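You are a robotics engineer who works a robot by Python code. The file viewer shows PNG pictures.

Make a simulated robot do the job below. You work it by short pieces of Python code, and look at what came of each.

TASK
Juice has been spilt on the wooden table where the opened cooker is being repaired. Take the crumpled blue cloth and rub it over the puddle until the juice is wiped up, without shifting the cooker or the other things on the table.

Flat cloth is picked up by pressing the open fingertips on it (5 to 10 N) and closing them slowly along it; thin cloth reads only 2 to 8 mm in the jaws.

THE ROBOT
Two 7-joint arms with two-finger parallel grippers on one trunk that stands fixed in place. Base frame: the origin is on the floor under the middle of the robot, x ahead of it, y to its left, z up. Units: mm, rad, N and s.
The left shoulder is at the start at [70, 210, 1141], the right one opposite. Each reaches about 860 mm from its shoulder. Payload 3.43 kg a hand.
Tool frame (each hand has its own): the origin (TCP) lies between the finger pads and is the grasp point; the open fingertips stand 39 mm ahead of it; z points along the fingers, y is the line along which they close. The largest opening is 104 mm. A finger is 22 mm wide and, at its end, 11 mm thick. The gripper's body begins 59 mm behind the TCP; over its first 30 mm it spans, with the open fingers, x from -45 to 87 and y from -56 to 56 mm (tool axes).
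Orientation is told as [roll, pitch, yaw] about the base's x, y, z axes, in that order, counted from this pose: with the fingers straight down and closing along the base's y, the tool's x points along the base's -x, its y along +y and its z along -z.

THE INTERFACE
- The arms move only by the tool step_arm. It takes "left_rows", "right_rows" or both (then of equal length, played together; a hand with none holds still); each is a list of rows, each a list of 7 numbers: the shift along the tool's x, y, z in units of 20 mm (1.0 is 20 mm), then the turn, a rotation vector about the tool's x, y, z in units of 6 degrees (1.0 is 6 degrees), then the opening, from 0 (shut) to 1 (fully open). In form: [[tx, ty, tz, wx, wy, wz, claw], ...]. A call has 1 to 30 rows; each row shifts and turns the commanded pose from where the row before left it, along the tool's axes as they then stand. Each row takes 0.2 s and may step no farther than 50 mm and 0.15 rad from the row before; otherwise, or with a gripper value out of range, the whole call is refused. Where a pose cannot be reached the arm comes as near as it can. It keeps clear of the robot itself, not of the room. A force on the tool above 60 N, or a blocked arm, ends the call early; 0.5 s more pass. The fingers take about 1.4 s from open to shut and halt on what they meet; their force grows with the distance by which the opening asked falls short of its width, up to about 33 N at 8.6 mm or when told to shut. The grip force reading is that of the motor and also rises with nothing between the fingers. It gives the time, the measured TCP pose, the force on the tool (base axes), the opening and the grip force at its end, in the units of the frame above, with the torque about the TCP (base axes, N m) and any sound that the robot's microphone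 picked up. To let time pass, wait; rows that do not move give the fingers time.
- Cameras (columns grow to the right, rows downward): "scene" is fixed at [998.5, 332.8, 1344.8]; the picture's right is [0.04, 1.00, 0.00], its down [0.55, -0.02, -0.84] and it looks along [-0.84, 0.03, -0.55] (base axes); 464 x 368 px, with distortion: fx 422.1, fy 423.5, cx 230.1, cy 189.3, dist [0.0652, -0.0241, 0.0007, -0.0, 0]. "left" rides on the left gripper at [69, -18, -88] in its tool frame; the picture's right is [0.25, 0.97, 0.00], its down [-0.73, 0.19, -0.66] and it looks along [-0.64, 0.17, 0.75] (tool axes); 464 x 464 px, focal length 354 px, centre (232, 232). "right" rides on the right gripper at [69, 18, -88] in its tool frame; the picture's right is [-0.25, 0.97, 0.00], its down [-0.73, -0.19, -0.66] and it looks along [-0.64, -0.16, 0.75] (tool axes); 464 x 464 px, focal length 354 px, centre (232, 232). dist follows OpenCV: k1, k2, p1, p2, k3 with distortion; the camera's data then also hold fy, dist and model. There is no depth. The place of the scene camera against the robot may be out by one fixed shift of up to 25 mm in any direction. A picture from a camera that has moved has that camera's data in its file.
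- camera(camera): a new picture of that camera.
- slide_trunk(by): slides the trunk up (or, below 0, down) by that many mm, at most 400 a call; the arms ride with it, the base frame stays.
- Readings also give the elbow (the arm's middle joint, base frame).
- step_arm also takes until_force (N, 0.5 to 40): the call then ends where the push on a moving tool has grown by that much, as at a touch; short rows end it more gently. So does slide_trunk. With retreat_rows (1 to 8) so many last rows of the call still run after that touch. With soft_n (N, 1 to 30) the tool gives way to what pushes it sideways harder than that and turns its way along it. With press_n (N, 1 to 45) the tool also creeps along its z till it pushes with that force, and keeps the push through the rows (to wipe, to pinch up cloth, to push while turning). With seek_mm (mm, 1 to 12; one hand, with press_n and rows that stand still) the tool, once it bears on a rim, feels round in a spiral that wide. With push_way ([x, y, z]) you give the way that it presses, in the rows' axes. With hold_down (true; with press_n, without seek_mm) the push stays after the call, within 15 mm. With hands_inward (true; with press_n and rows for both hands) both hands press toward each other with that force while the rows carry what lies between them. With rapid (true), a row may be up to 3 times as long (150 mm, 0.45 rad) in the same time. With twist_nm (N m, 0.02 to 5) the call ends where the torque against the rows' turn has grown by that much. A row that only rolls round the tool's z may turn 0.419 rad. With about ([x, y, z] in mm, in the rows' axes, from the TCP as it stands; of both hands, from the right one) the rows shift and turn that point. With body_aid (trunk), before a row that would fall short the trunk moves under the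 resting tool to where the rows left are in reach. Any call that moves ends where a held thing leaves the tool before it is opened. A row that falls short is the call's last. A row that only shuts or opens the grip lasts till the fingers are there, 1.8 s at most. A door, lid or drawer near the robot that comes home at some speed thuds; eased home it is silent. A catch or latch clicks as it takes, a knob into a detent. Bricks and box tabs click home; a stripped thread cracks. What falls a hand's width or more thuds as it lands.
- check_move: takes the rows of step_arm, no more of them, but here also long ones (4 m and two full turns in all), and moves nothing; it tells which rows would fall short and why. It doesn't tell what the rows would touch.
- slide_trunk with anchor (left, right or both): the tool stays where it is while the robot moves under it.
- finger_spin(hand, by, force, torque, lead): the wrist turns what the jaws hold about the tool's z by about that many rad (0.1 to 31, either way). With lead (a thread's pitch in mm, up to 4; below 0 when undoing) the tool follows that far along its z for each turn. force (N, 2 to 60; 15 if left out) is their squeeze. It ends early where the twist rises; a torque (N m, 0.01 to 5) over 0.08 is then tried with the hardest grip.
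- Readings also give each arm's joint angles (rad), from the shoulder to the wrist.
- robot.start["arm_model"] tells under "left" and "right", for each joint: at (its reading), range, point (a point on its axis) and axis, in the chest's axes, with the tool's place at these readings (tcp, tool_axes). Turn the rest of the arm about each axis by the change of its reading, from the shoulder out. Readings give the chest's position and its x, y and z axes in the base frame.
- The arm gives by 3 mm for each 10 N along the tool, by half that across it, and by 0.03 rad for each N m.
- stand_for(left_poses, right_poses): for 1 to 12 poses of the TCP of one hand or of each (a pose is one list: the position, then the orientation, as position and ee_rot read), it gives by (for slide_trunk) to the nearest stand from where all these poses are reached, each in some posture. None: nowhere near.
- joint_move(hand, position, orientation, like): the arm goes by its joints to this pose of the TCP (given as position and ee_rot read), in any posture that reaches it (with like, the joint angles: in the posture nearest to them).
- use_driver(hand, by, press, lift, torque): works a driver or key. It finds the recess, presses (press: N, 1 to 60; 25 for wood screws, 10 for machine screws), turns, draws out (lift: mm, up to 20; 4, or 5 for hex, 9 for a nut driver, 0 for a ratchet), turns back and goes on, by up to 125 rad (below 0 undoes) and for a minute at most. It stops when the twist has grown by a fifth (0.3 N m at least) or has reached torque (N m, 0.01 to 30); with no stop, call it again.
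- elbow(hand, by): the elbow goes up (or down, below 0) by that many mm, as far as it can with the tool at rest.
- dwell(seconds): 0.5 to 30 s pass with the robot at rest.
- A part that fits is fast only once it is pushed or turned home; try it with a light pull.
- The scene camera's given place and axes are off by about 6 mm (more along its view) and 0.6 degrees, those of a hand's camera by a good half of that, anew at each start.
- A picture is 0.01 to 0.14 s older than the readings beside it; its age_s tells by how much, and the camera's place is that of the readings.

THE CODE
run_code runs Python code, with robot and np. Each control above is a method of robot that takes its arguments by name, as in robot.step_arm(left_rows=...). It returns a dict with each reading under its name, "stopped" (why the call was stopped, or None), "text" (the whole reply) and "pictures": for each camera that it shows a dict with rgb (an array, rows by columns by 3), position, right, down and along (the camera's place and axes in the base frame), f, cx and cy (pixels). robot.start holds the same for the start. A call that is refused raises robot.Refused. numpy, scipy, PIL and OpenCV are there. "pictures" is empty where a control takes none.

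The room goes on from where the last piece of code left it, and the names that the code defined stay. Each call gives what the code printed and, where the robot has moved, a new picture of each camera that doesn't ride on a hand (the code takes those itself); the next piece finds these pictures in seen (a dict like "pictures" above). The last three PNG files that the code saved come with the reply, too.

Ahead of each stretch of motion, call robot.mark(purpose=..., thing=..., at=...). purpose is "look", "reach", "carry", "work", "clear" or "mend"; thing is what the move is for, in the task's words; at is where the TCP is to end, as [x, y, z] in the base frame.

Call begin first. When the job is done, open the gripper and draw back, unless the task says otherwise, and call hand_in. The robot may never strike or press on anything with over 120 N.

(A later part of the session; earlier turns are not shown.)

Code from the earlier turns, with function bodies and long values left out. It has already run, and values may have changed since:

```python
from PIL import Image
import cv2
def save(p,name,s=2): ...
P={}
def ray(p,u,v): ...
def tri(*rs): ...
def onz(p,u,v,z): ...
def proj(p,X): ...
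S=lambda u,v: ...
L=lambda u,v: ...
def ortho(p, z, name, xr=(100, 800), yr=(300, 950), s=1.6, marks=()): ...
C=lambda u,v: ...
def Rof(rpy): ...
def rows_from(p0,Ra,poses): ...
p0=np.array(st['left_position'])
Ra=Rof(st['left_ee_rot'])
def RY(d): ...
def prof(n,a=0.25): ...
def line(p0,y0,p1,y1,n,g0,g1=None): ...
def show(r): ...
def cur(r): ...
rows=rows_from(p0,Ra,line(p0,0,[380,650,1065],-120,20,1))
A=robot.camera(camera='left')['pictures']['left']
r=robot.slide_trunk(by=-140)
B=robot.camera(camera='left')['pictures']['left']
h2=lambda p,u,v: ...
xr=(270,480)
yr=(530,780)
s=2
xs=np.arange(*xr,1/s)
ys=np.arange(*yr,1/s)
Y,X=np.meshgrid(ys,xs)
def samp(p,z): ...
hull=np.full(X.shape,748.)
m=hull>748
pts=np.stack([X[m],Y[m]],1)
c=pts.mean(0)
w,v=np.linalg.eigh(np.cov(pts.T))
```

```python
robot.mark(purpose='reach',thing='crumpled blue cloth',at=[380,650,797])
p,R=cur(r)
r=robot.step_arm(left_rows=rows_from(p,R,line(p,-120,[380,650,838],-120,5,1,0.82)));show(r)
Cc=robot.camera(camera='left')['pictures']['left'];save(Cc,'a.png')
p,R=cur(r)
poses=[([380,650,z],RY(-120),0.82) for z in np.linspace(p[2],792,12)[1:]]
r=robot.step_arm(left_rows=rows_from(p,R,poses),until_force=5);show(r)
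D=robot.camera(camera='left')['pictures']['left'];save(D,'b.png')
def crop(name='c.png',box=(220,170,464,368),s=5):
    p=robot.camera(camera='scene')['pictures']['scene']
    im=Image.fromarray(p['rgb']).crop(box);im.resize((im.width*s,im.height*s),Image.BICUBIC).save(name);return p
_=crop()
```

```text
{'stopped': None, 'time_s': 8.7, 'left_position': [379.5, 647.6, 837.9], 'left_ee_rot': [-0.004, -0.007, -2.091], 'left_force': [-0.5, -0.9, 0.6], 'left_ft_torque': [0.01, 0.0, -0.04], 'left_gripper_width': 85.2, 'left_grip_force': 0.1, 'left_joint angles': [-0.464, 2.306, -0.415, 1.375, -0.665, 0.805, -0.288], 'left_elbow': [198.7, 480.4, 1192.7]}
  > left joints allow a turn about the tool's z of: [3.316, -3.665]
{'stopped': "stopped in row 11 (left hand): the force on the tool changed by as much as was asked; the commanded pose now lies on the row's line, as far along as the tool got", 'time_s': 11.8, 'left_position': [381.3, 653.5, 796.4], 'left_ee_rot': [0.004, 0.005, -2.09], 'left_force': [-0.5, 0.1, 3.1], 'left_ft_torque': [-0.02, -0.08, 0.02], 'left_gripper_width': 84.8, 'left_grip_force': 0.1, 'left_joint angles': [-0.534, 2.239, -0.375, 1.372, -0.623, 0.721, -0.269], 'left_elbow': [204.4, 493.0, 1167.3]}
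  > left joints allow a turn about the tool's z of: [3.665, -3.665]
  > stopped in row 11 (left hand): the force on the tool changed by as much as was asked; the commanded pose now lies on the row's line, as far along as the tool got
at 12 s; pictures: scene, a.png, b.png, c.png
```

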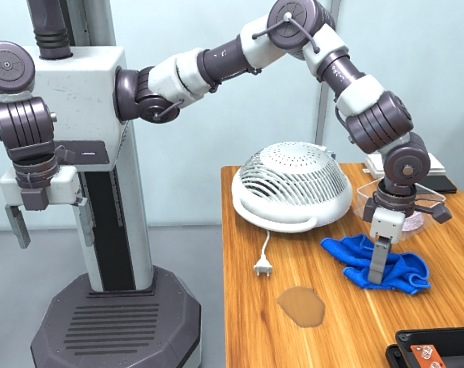

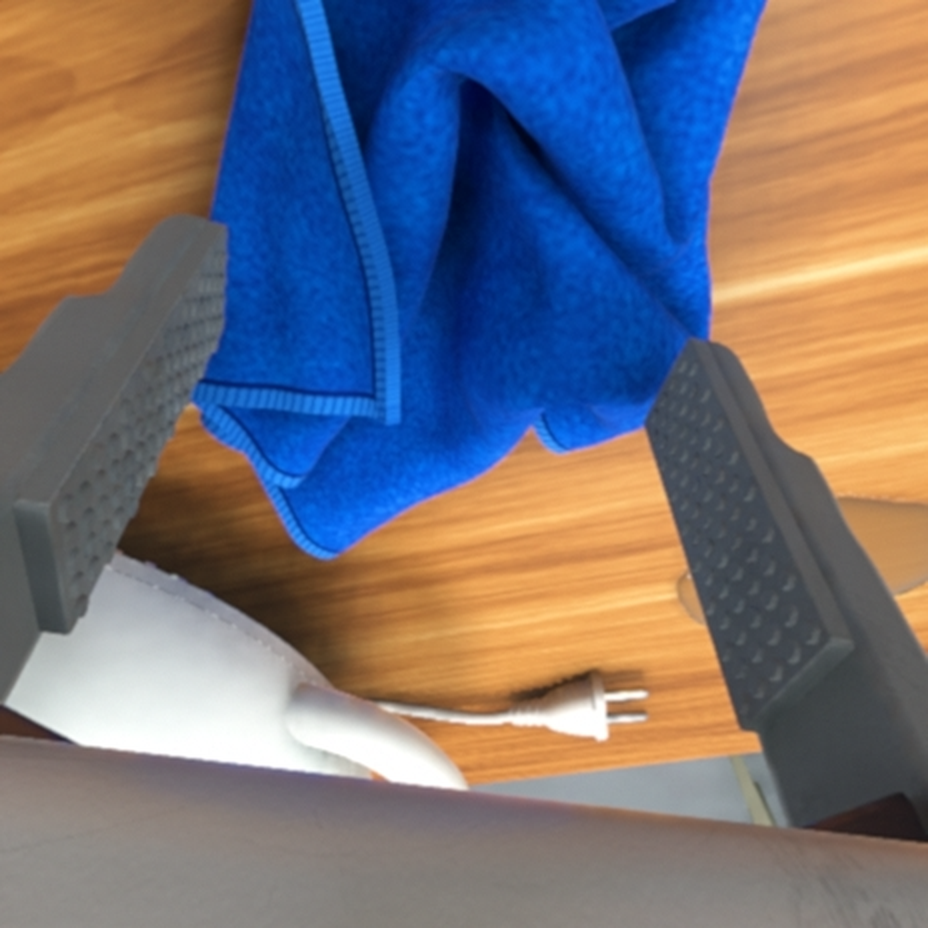

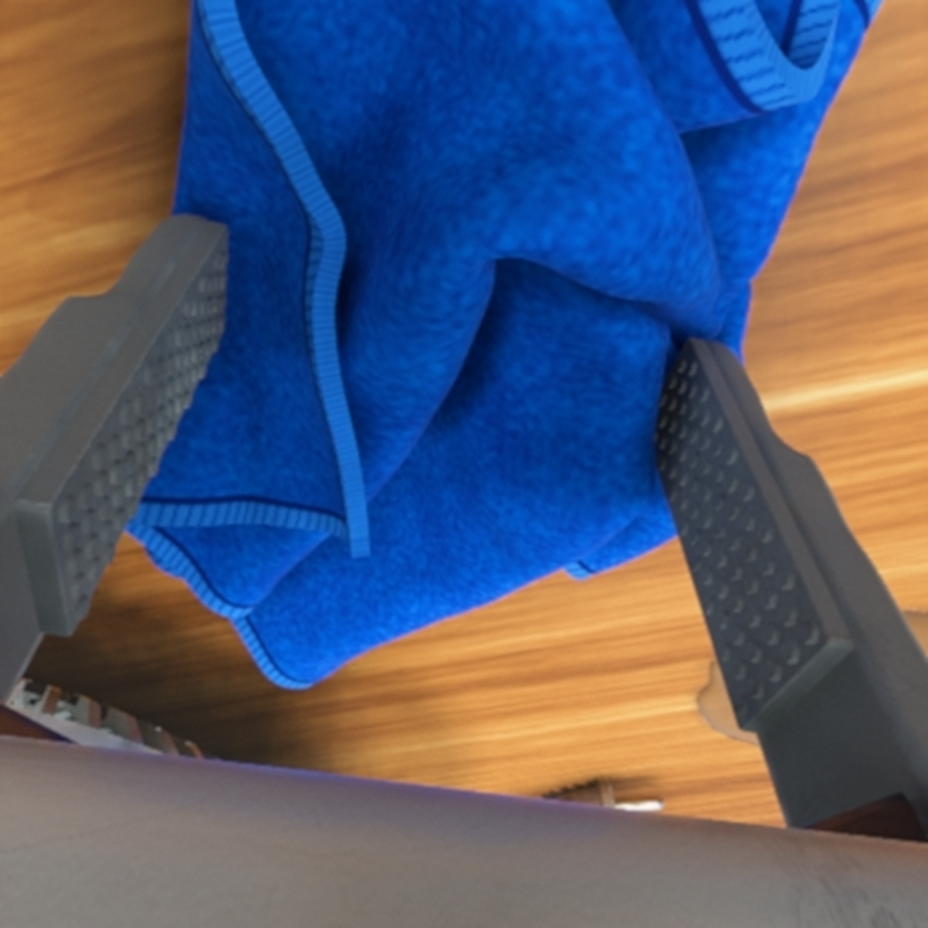

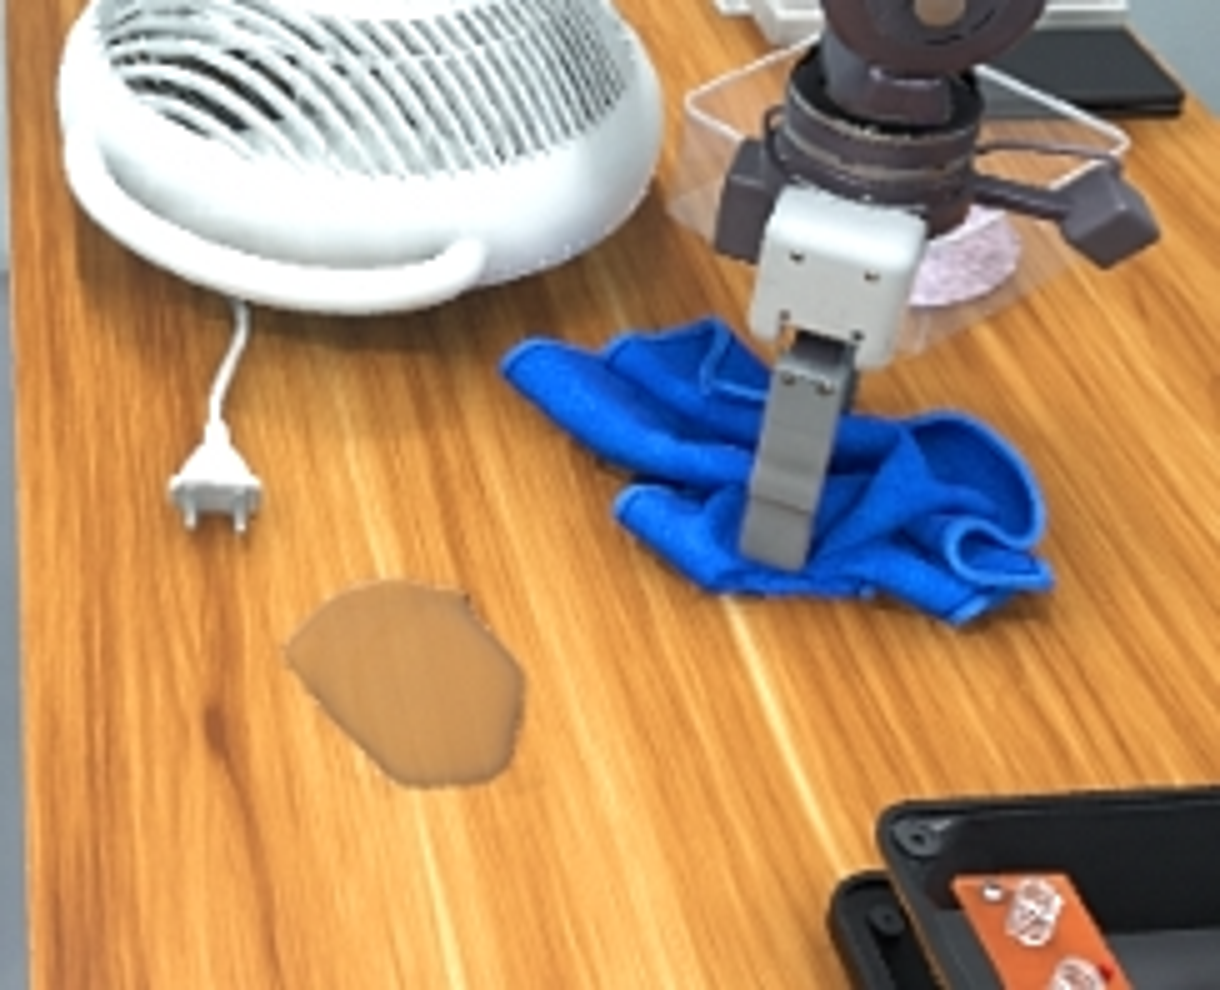

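```python
rows=[[0,0,0,0,0,0,float(g)] for g in np.linspace(0.82,0,13)[1:]]+[[0]*7]*2
r=robot.step_arm(left_rows=rows,press_n=5);show(r)
D=robot.camera(camera='left')['pictures']['left'];save(D,'b.png');_=crop()
```

```text
{'stopped': None, 'time_s': 45.8, 'left_position': [381.4, 652.1, 783.7], 'left_ee_rot': [0.005, 0.008, -2.099], 'left_force': [-0.2, -1.9, 5.9], 'left_ft_torque': [-0.07, -0.03, -0.08], 'left_gripper_width': 13.2, 'left_grip_force': 28.9, 'left_joint angles': [-0.559, 2.222, -0.363, 1.372, -0.609, 0.7, -0.269], 'left_elbow': [205.0, 499.5, 1160.5]}
  > left joints allow a turn about the tool's z of: [3.665, -3.665]
at 46 s; pictures: scene, b.png, c.png
```

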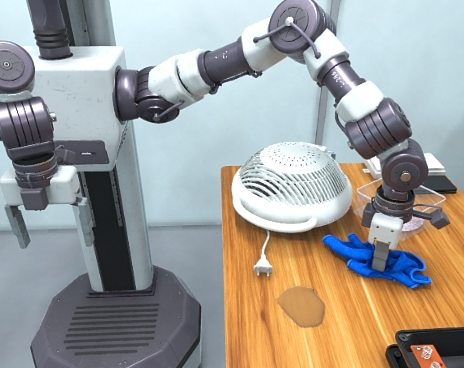

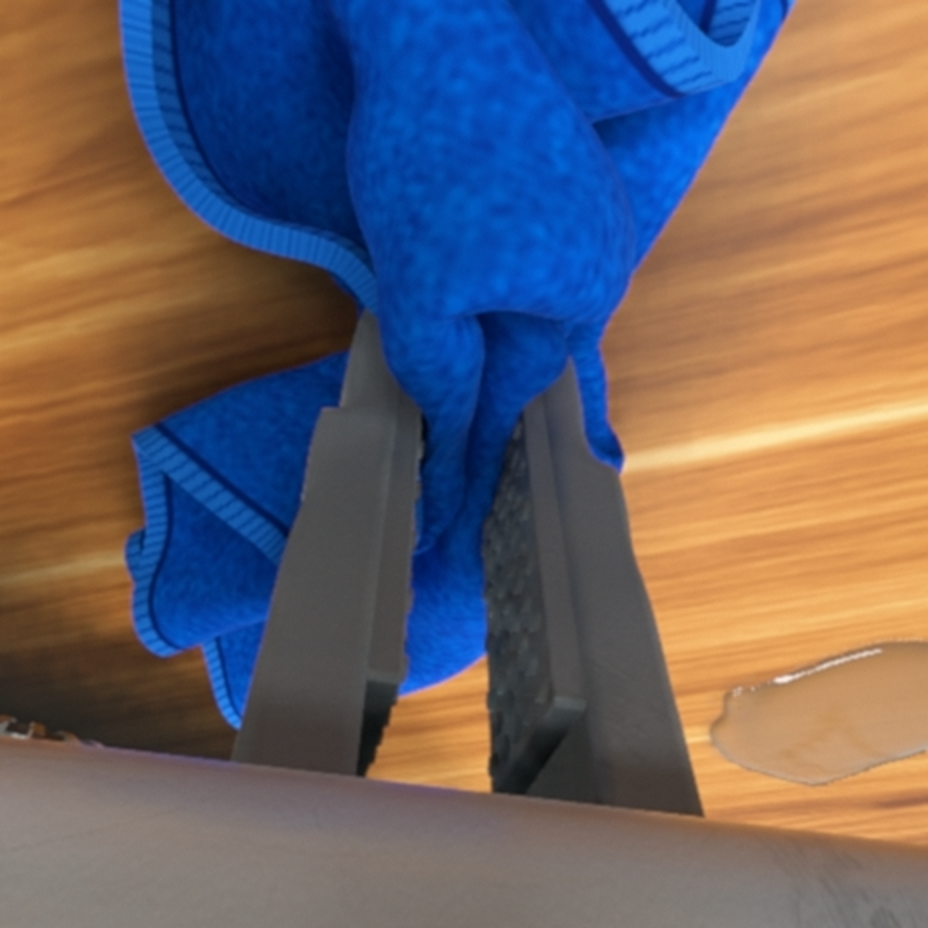

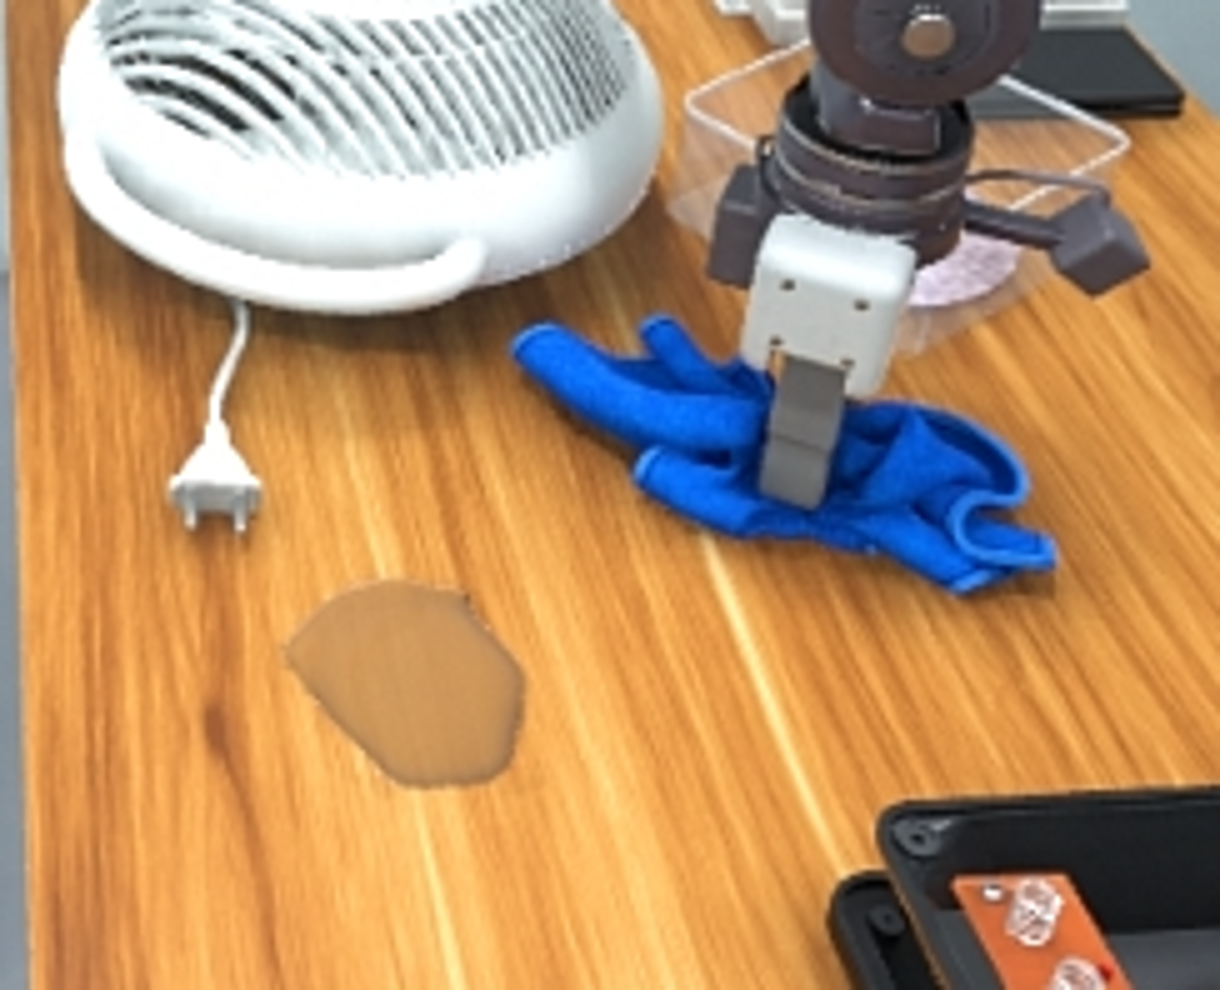

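```python
from scipy.interpolate import PchipInterpolator
def path(way,n,g=0,a=0.25):
    W=np.array(way,float)  # x,y,z,yaw
    d=np.r_[0,np.cumsum(np.linalg.norm(np.diff(W*[1,1,1,1.5],axis=0),axis=1))];f=PchipInterpolator(d/d[-1],W)
    return [(f(s)[:3],RY(f(s)[3]),g) for s in prof(n,a)]
p,R=cur(r)
robot.mark(purpose='carry',thing='crumpled blue cloth',at=[500,520,800])
r=robot.step_arm(left_rows=rows_from(p,R,path([[*p,-120],[386,650,820,-118],[415,635,850,-95],[465,580,855,-55]],14)));show(r)
D=robot.camera(camera='left')['pictures']['left'];save(D,'b.png');Sc=crop()
```

```text
Traceback (most recent call last):
  File "code10", line 9, in <module>
    r=robot.step_arm(left_rows=rows_from(p,R,path([[*p,-120],[386,650,820,-118],[415,635,850,-95],[465,580,855,-55]],14)));show(r)
Refused: row 6 steps farther than a row can; nothing moved
at 46 s; pictures: scene
```

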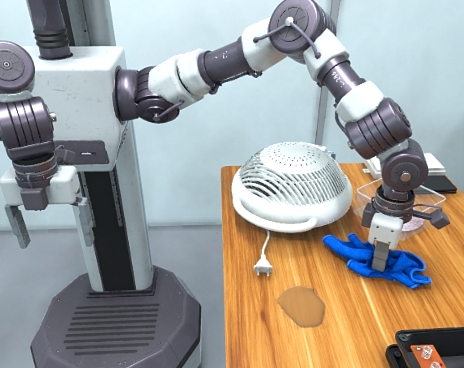

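```python
rows=rows_from(p,R,path([[*p,-120],[386,650,820,-118],[415,635,850,-95],[465,580,855,-55]],17))
print(np.abs(np.array(rows)).max(0), robot.check_move(left_rows=rows)['text'])
r=robot.step_arm(left_rows=rows);show(r)
D=robot.camera(camera='left')['pictures']['left'];save(D,'b.png');Sc=crop()
```

```text
[0.56208406 0.50045001 0.58727578 0.04792593 0.0762817  1.23719907
 0.        ] every row is in reach
{'stopped': None, 'time_s': 49.7, 'left_position': [466.0, 581.4, 853.7], 'left_ee_rot': [-0.003, -0.002, -0.955], 'left_force': [-0.7, 0.4, -0.5], 'left_ft_torque': [0.01, 0.04, -0.19], 'left_gripper_width': 12.3, 'left_grip_force': 26.3, 'left_joint angles': [-0.656, 2.325, 0.063, 1.265, -1.007, 0.763, 0.829], 'left_elbow': [240.9, 468.0, 1177.1]}
  > left joints allow a turn about the tool's z of: [4.189, -2.443]
at 50 s; pictures: scene, b.png, c.png
```

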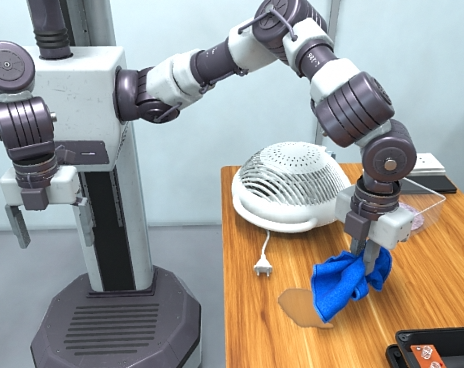

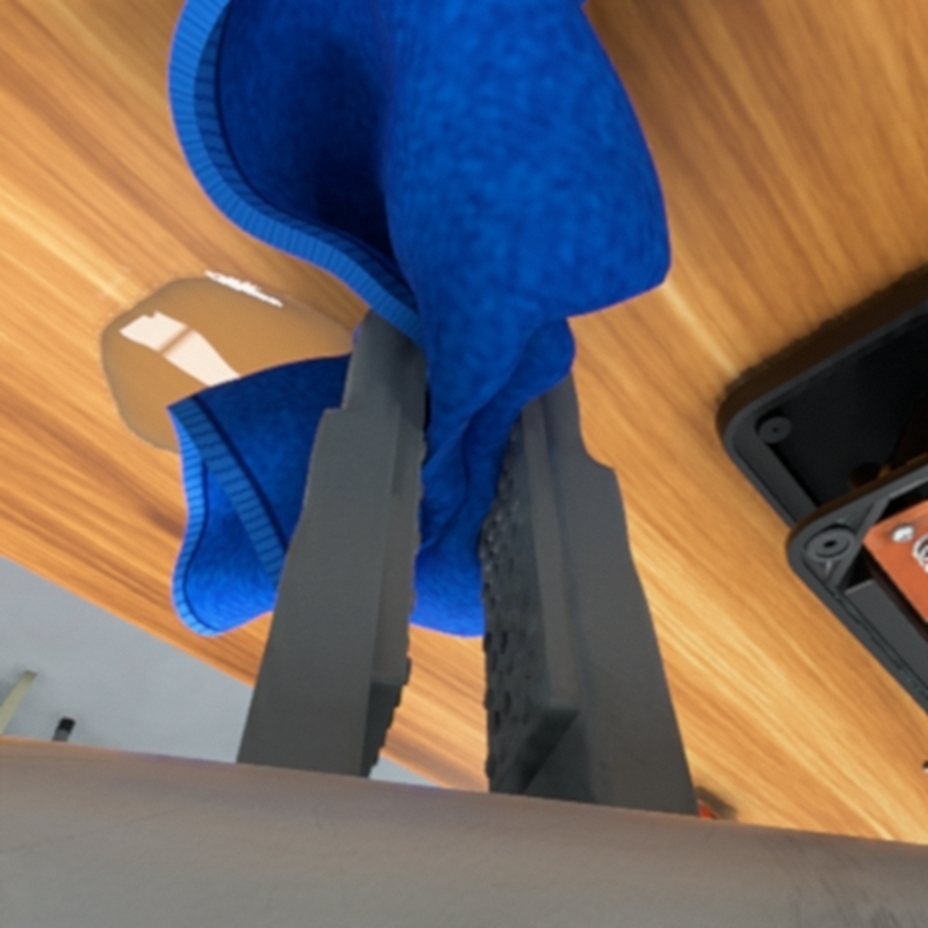

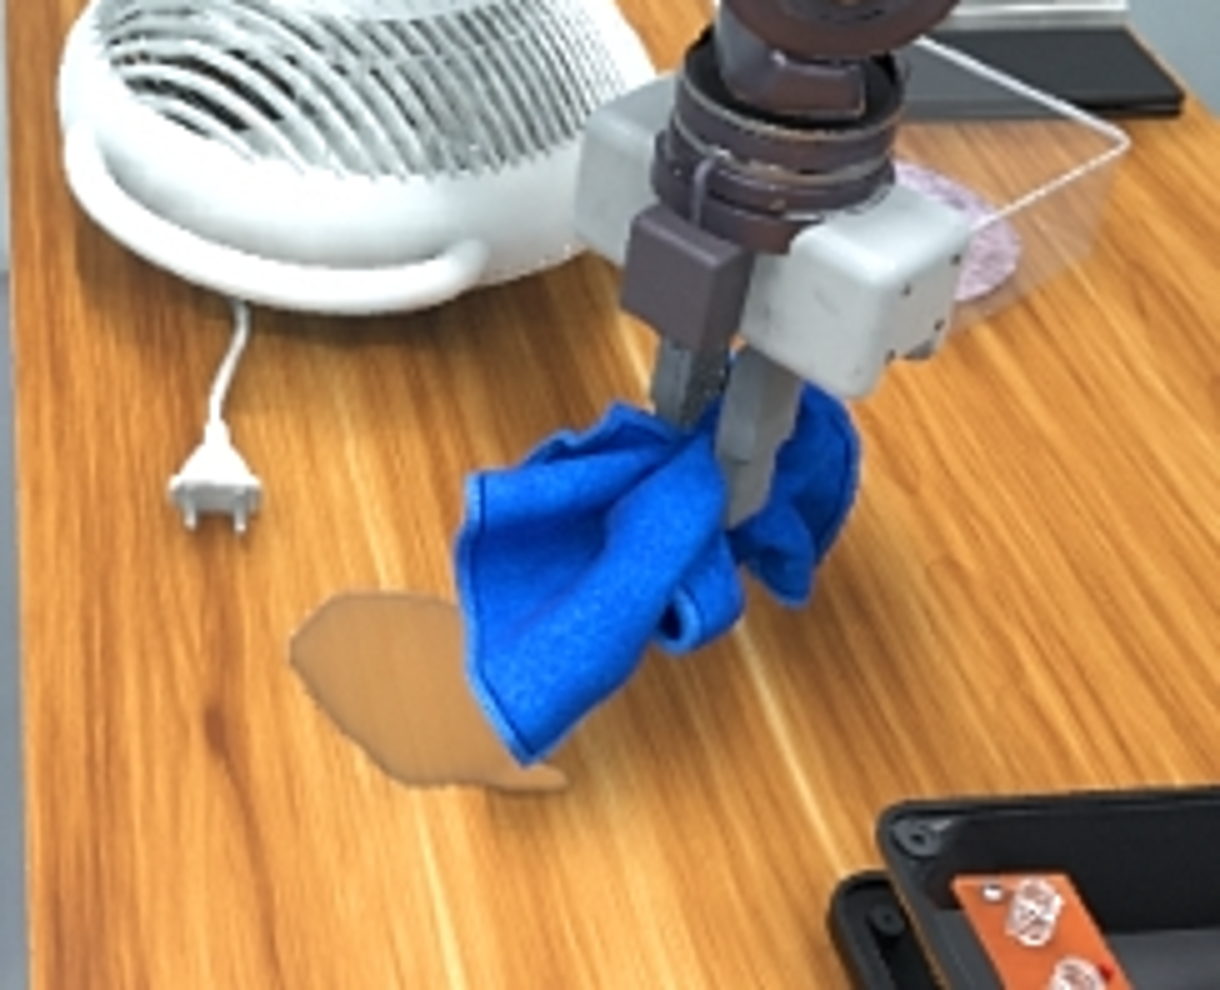

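```python
p,R=cur(r)
robot.mark(purpose='carry',thing='crumpled blue cloth',at=[470,555,787])
r=robot.step_arm(left_rows=rows_from(p,R,path([[*p,-55],[470,555,792,-55]],8)));show(r)
D=robot.camera(camera='left')['pictures']['left'];save(D,'b.png');Sc=crop()
_=ortho(Sc,752,'o1.png',(300,620),(330,720),2.5)
```

```text
{'stopped': None, 'time_s': 51.8, 'left_position': [467.7, 554.6, 790.5], 'left_ee_rot': [0.0, 0.002, -0.964], 'left_force': [0.5, -1.0, -0.1], 'left_ft_torque': [0.01, 0.01, -0.21], 'left_gripper_width': 12.3, 'left_grip_force': 26.5, 'left_joint angles': [-0.747, 2.262, 0.155, 1.395, -0.93, 0.592, 0.96], 'left_elbow': [250.8, 478.6, 1149.0]}
  > left joints allow a turn about the tool's z of: [4.363, -2.269]
at 52 s; pictures: scene, b.png, c.png, o1.png
```

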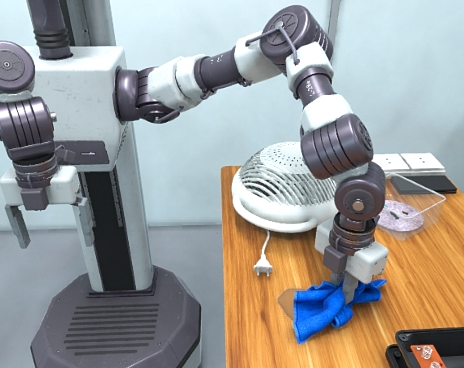

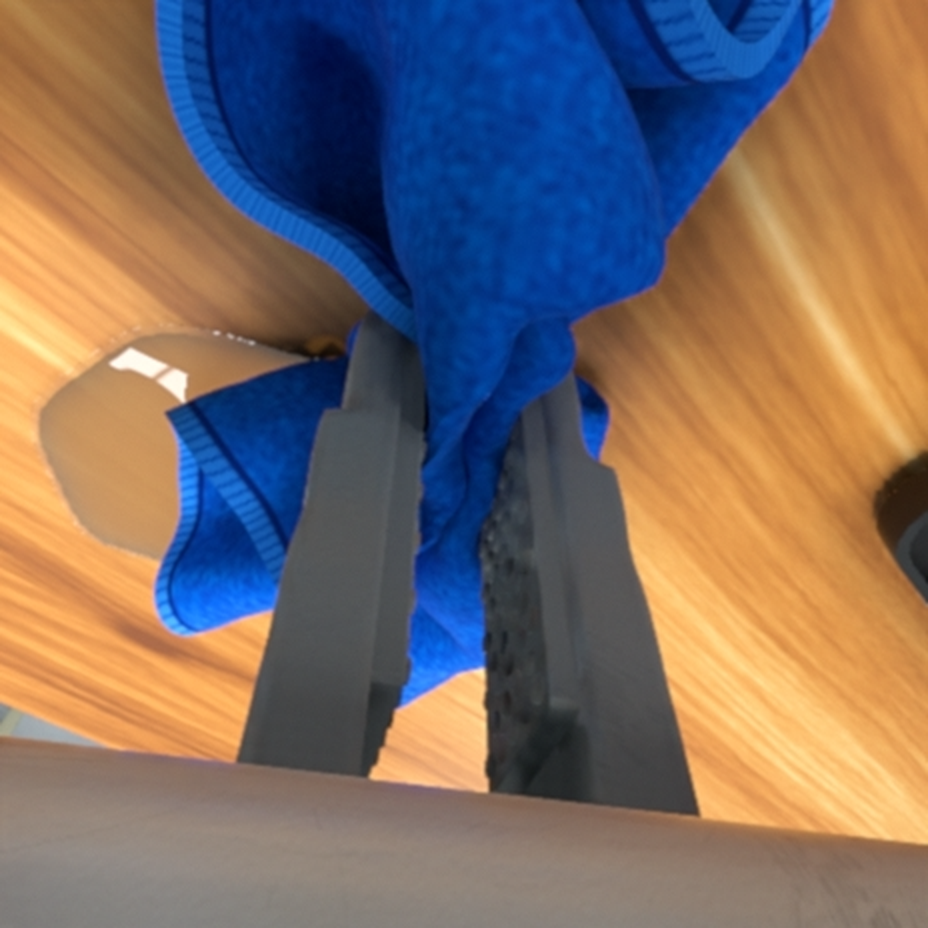

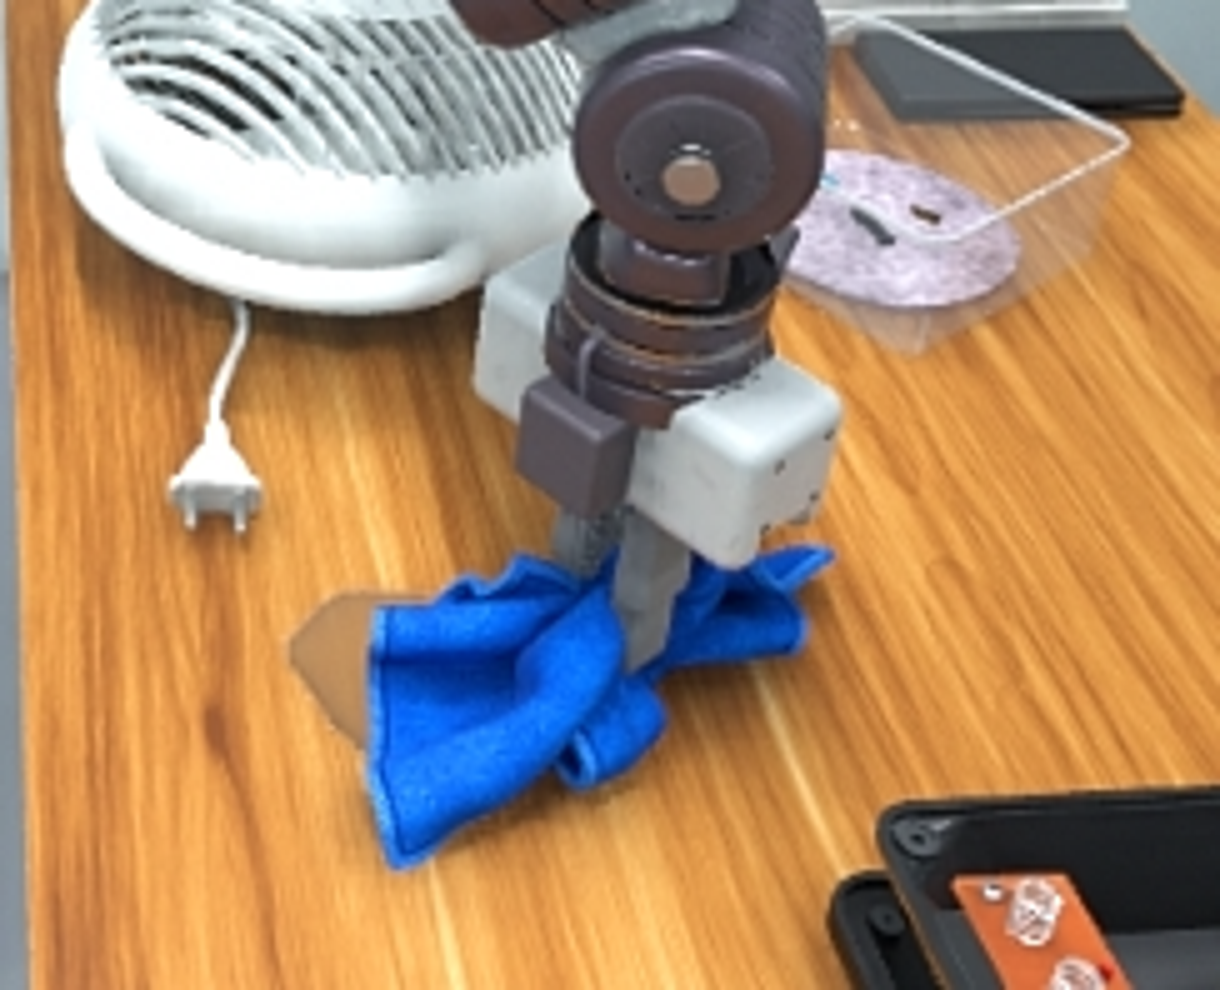

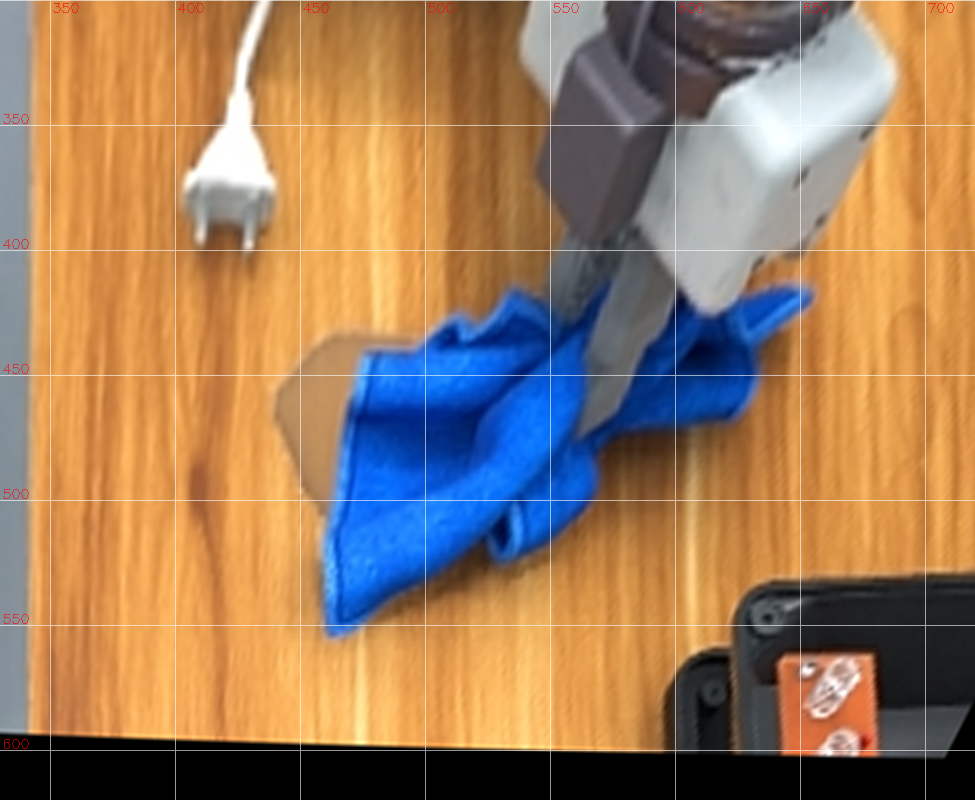

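```python
from scipy.interpolate import CubicSpline
def rub(r,way,n,yaw=-55,press=6,pre=0):
    p,R=cur(r)
    W=np.array([p[:2]]+way,float)
    d=np.r_[0,np.cumsum(np.linalg.norm(np.diff(W,axis=0),axis=1))];f=CubicSpline(d/d[-1],W,bc_type='natural')
    poses=[(p,RY(yaw),0)]*pre+[([*f(s),p[2]],RY(yaw),0) for s in prof(n,0.08)]
    q=np.array([a[0] for a in poses]);print('len',d[-1],q.min(0),q.max(0))
    rows=rows_from(p,R,poses)
    t=robot.check_move(left_rows=rows)['text'];print(t)
    assert 'every row' in t
    robot.mark(purpose='work',thing='puddle of juice',at=[float(W[-1,0]),float(W[-1,1]),784])
    r=robot.step_arm(left_rows=rows,press_n=press);show(r);return r
r=rub(r,[[505,525],[512,482],[482,452],[452,462],[443,492],[468,512],[492,492],[475,474],[460,505],[455,570]],28,pre=2)
D=robot.camera(camera='left')['pictures']['left'];save(D,'b.png');Sc=crop()
_=ortho(Sc,752,'o1.png',(300,620),(330,720),2.5)
```

```text
len 384.1997250775454 [442.1891738  452.21974651 790.5       ] [513.66552047 570.         790.5       ]
every row is in reach
{'stopped': None, 'time_s': 58.2, 'left_position': [456.9, 569.4, 785.3], 'left_ee_rot': [-0.002, -0.001, -0.96], 'left_force': [0.0, -1.6, 6.3], 'left_ft_torque': [-0.08, 0.0, -0.15], 'left_gripper_width': 12.3, 'left_grip_force': 26.2, 'left_joint angles': [-0.74, 2.222, 0.14, 1.381, -0.939, 0.583, 0.916], 'left_elbow': [237.6, 488.2, 1141.2]}
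  > left joints allow a turn about the tool's z of: [4.363, -2.269]
at 58 s; pictures: scene, b.png, c.png, o1.png
```

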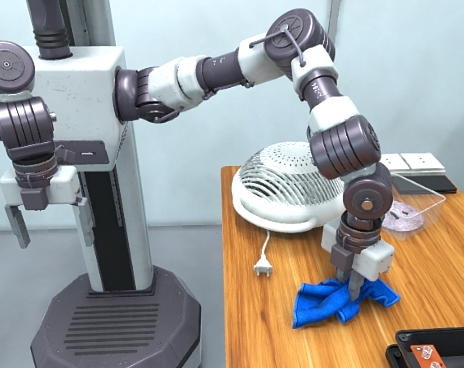

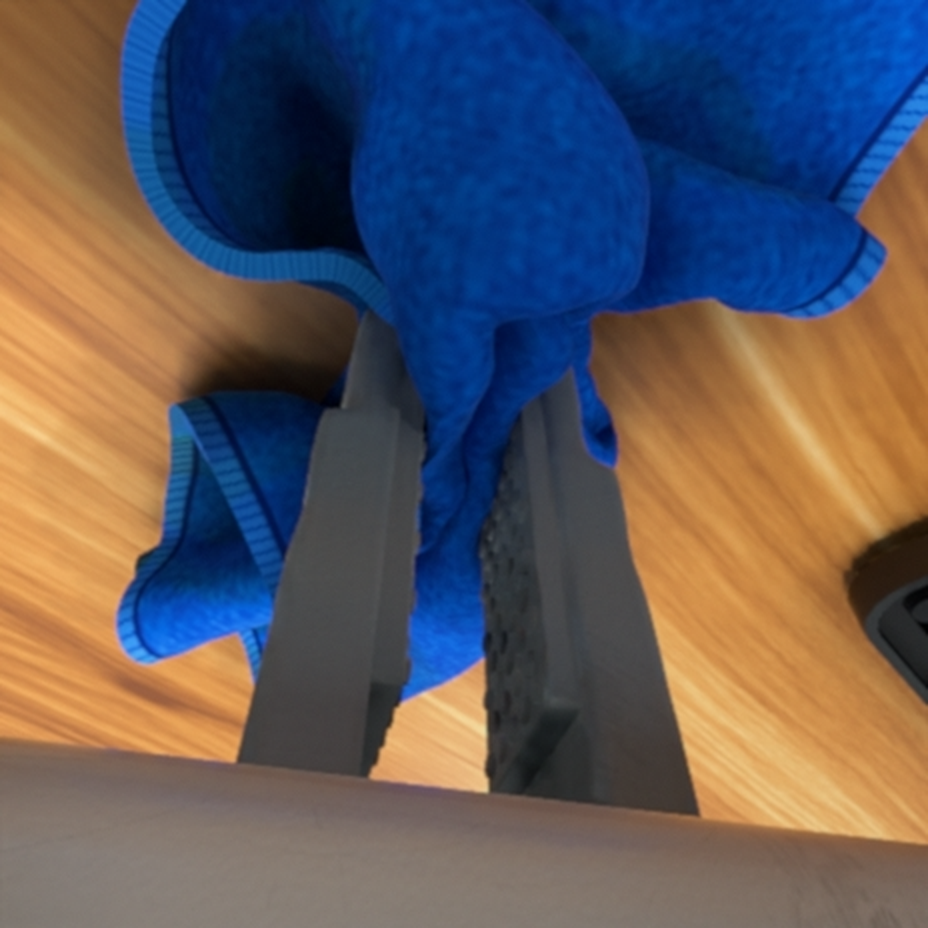

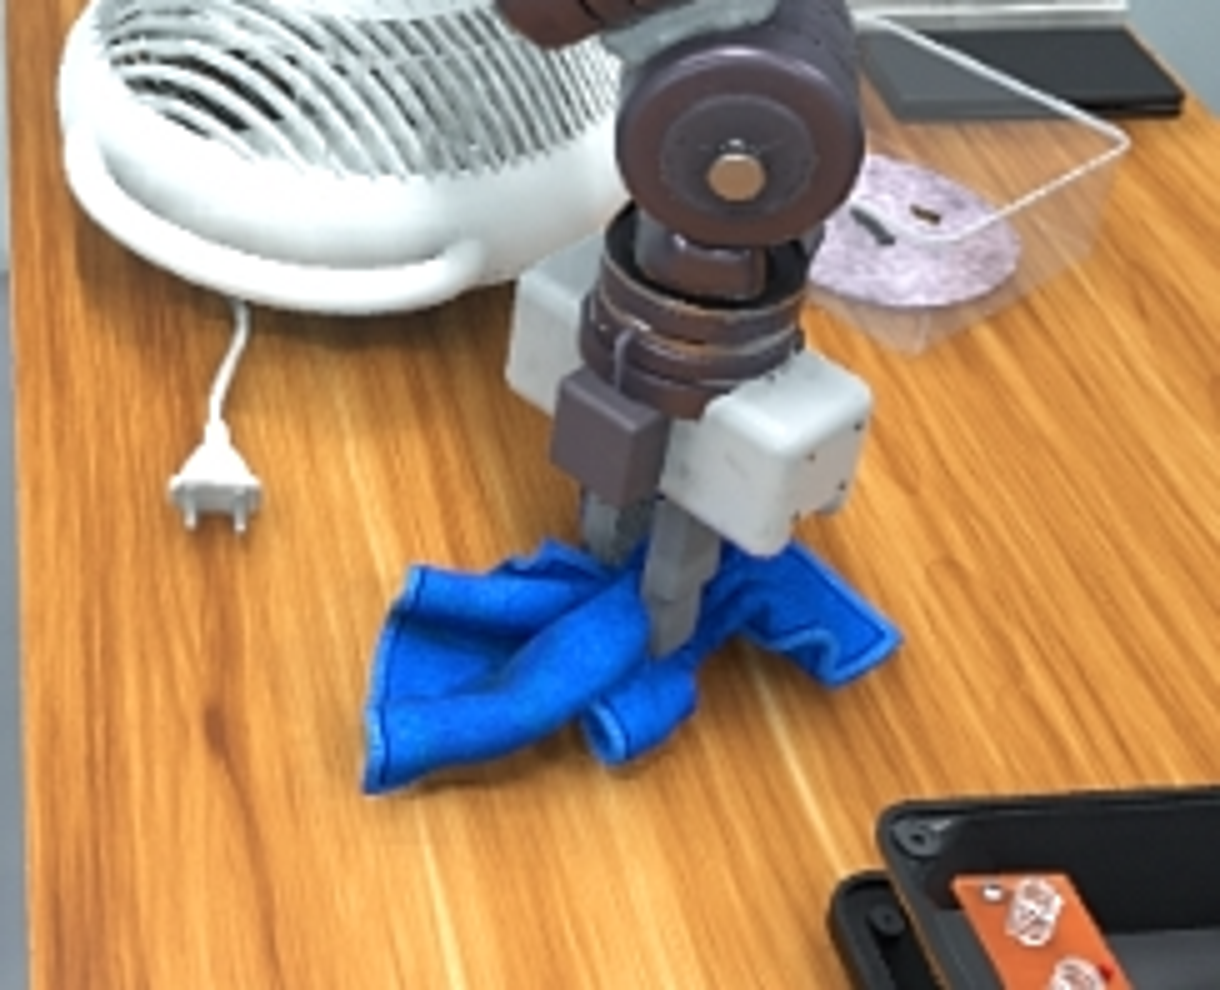

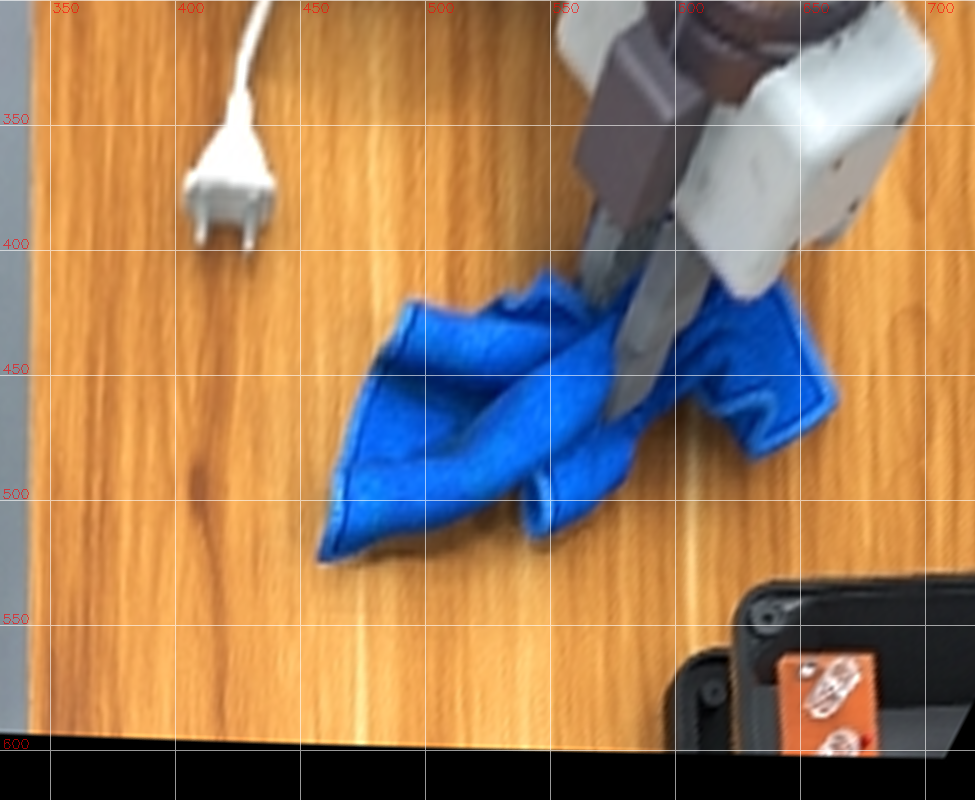

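```python
def avg(cam,n=6):
    ps=[robot.camera(camera=cam)['pictures'][cam] for _ in range(n)]
    q=dict(ps[0]);q['f32']=np.mean([a['rgb'].astype(np.float32) for a in ps],0);q['rgb']=q['f32'].round().astype(np.uint8);return q
ref=(P['scene']['rgb'].astype(np.float32)+robot.start['pictures']['scene']['rgb'])/2
def diff(name='d.png'):
    q=avg('scene');a=q['f32']
    g=np.median(ref[300:360,230:262].reshape(-1,3),0)/np.median(a[300:360,230:262].reshape(-1,3),0)
    d=np.clip(128+4*(a*g-ref),0,255).astype(np.uint8)
    im=Image.fromarray(d).crop((220,130,464,368));im.resize((im.width*5,im.height*5),Image.BICUBIC).save(name);return q
q=diff()
```

```text
at 58 s; pictures: d.png
```

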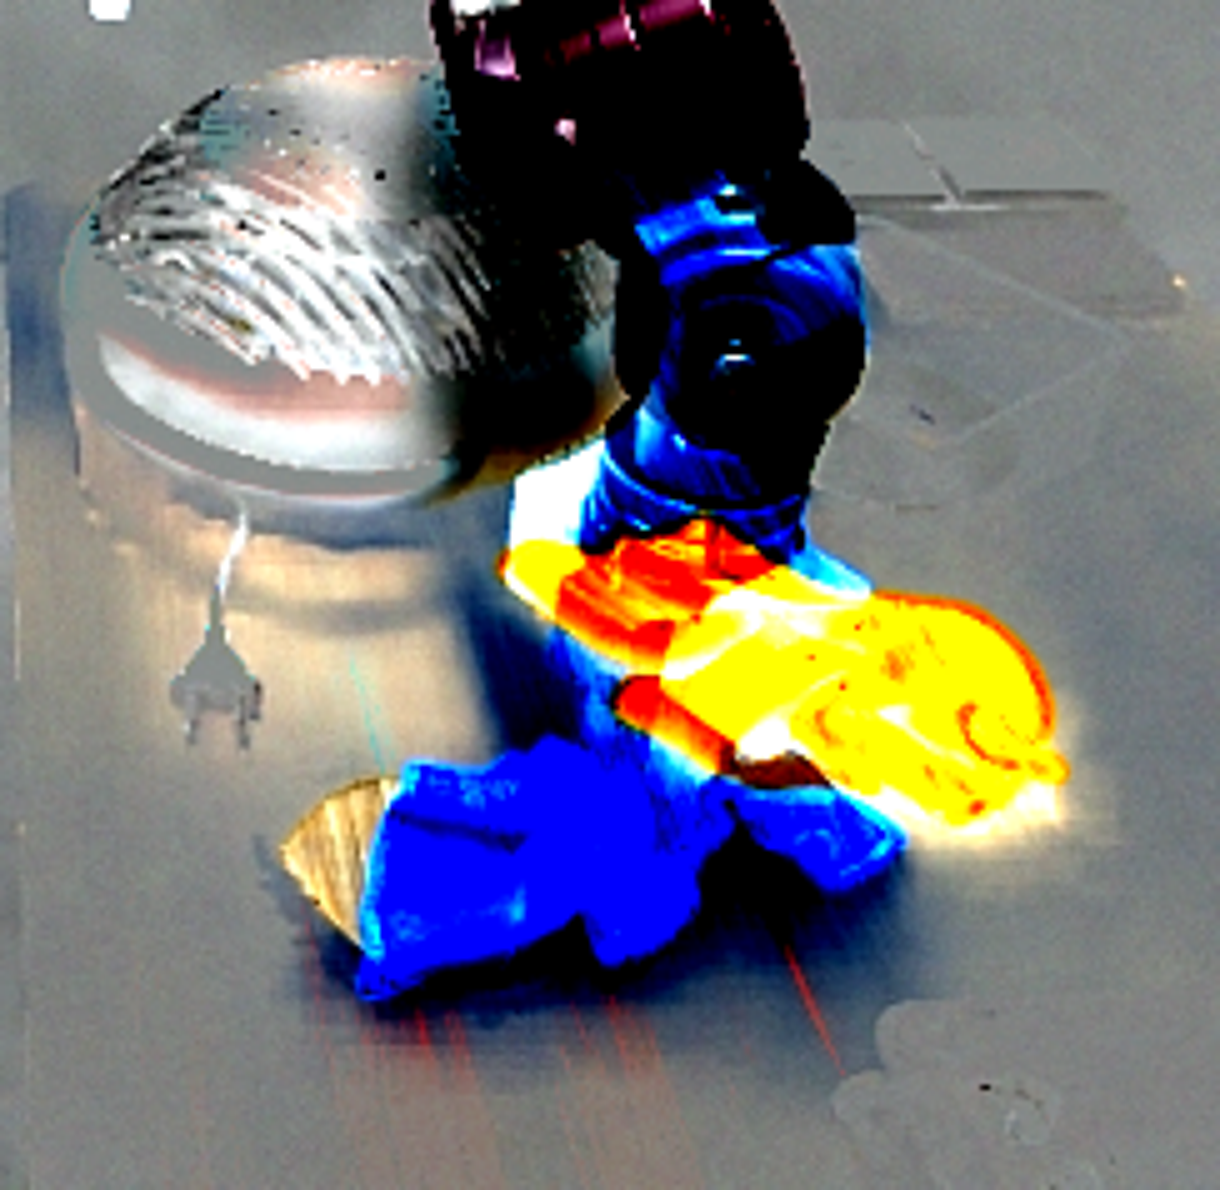

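```python
r=rub(r,[[440,520],[440,475],[462,445],[488,448],[480,485],[480,520],[508,520],[518,480],[525,440]],26)
D=robot.camera(camera='left')['pictures']['left'];save(D,'b.png');Sc=crop()
q=diff()
```

```text
len 343.27940149110754 [437.55788372 440.         785.3       ] [525.         566.17929826 785.3       ]
every row is in reach
{'stopped': None, 'time_s': 63.9, 'left_position': [524.6, 441.3, 783.8], 'left_ee_rot': [0.004, 0.006, -0.952], 'left_force': [0.2, 2.9, 5.5], 'left_ft_torque': [0.05, 0.03, -0.16], 'left_gripper_width': 12.3, 'left_grip_force': 27.1, 'left_joint angles': [-0.88, 2.416, 0.374, 1.497, -0.909, 0.532, 1.267], 'left_elbow': [297.8, 440.0, 1152.5]}
  > left joints allow a turn about the tool's z of: [4.363, -1.92]
at 64 s; pictures: scene, b.png, c.png, d.png
```

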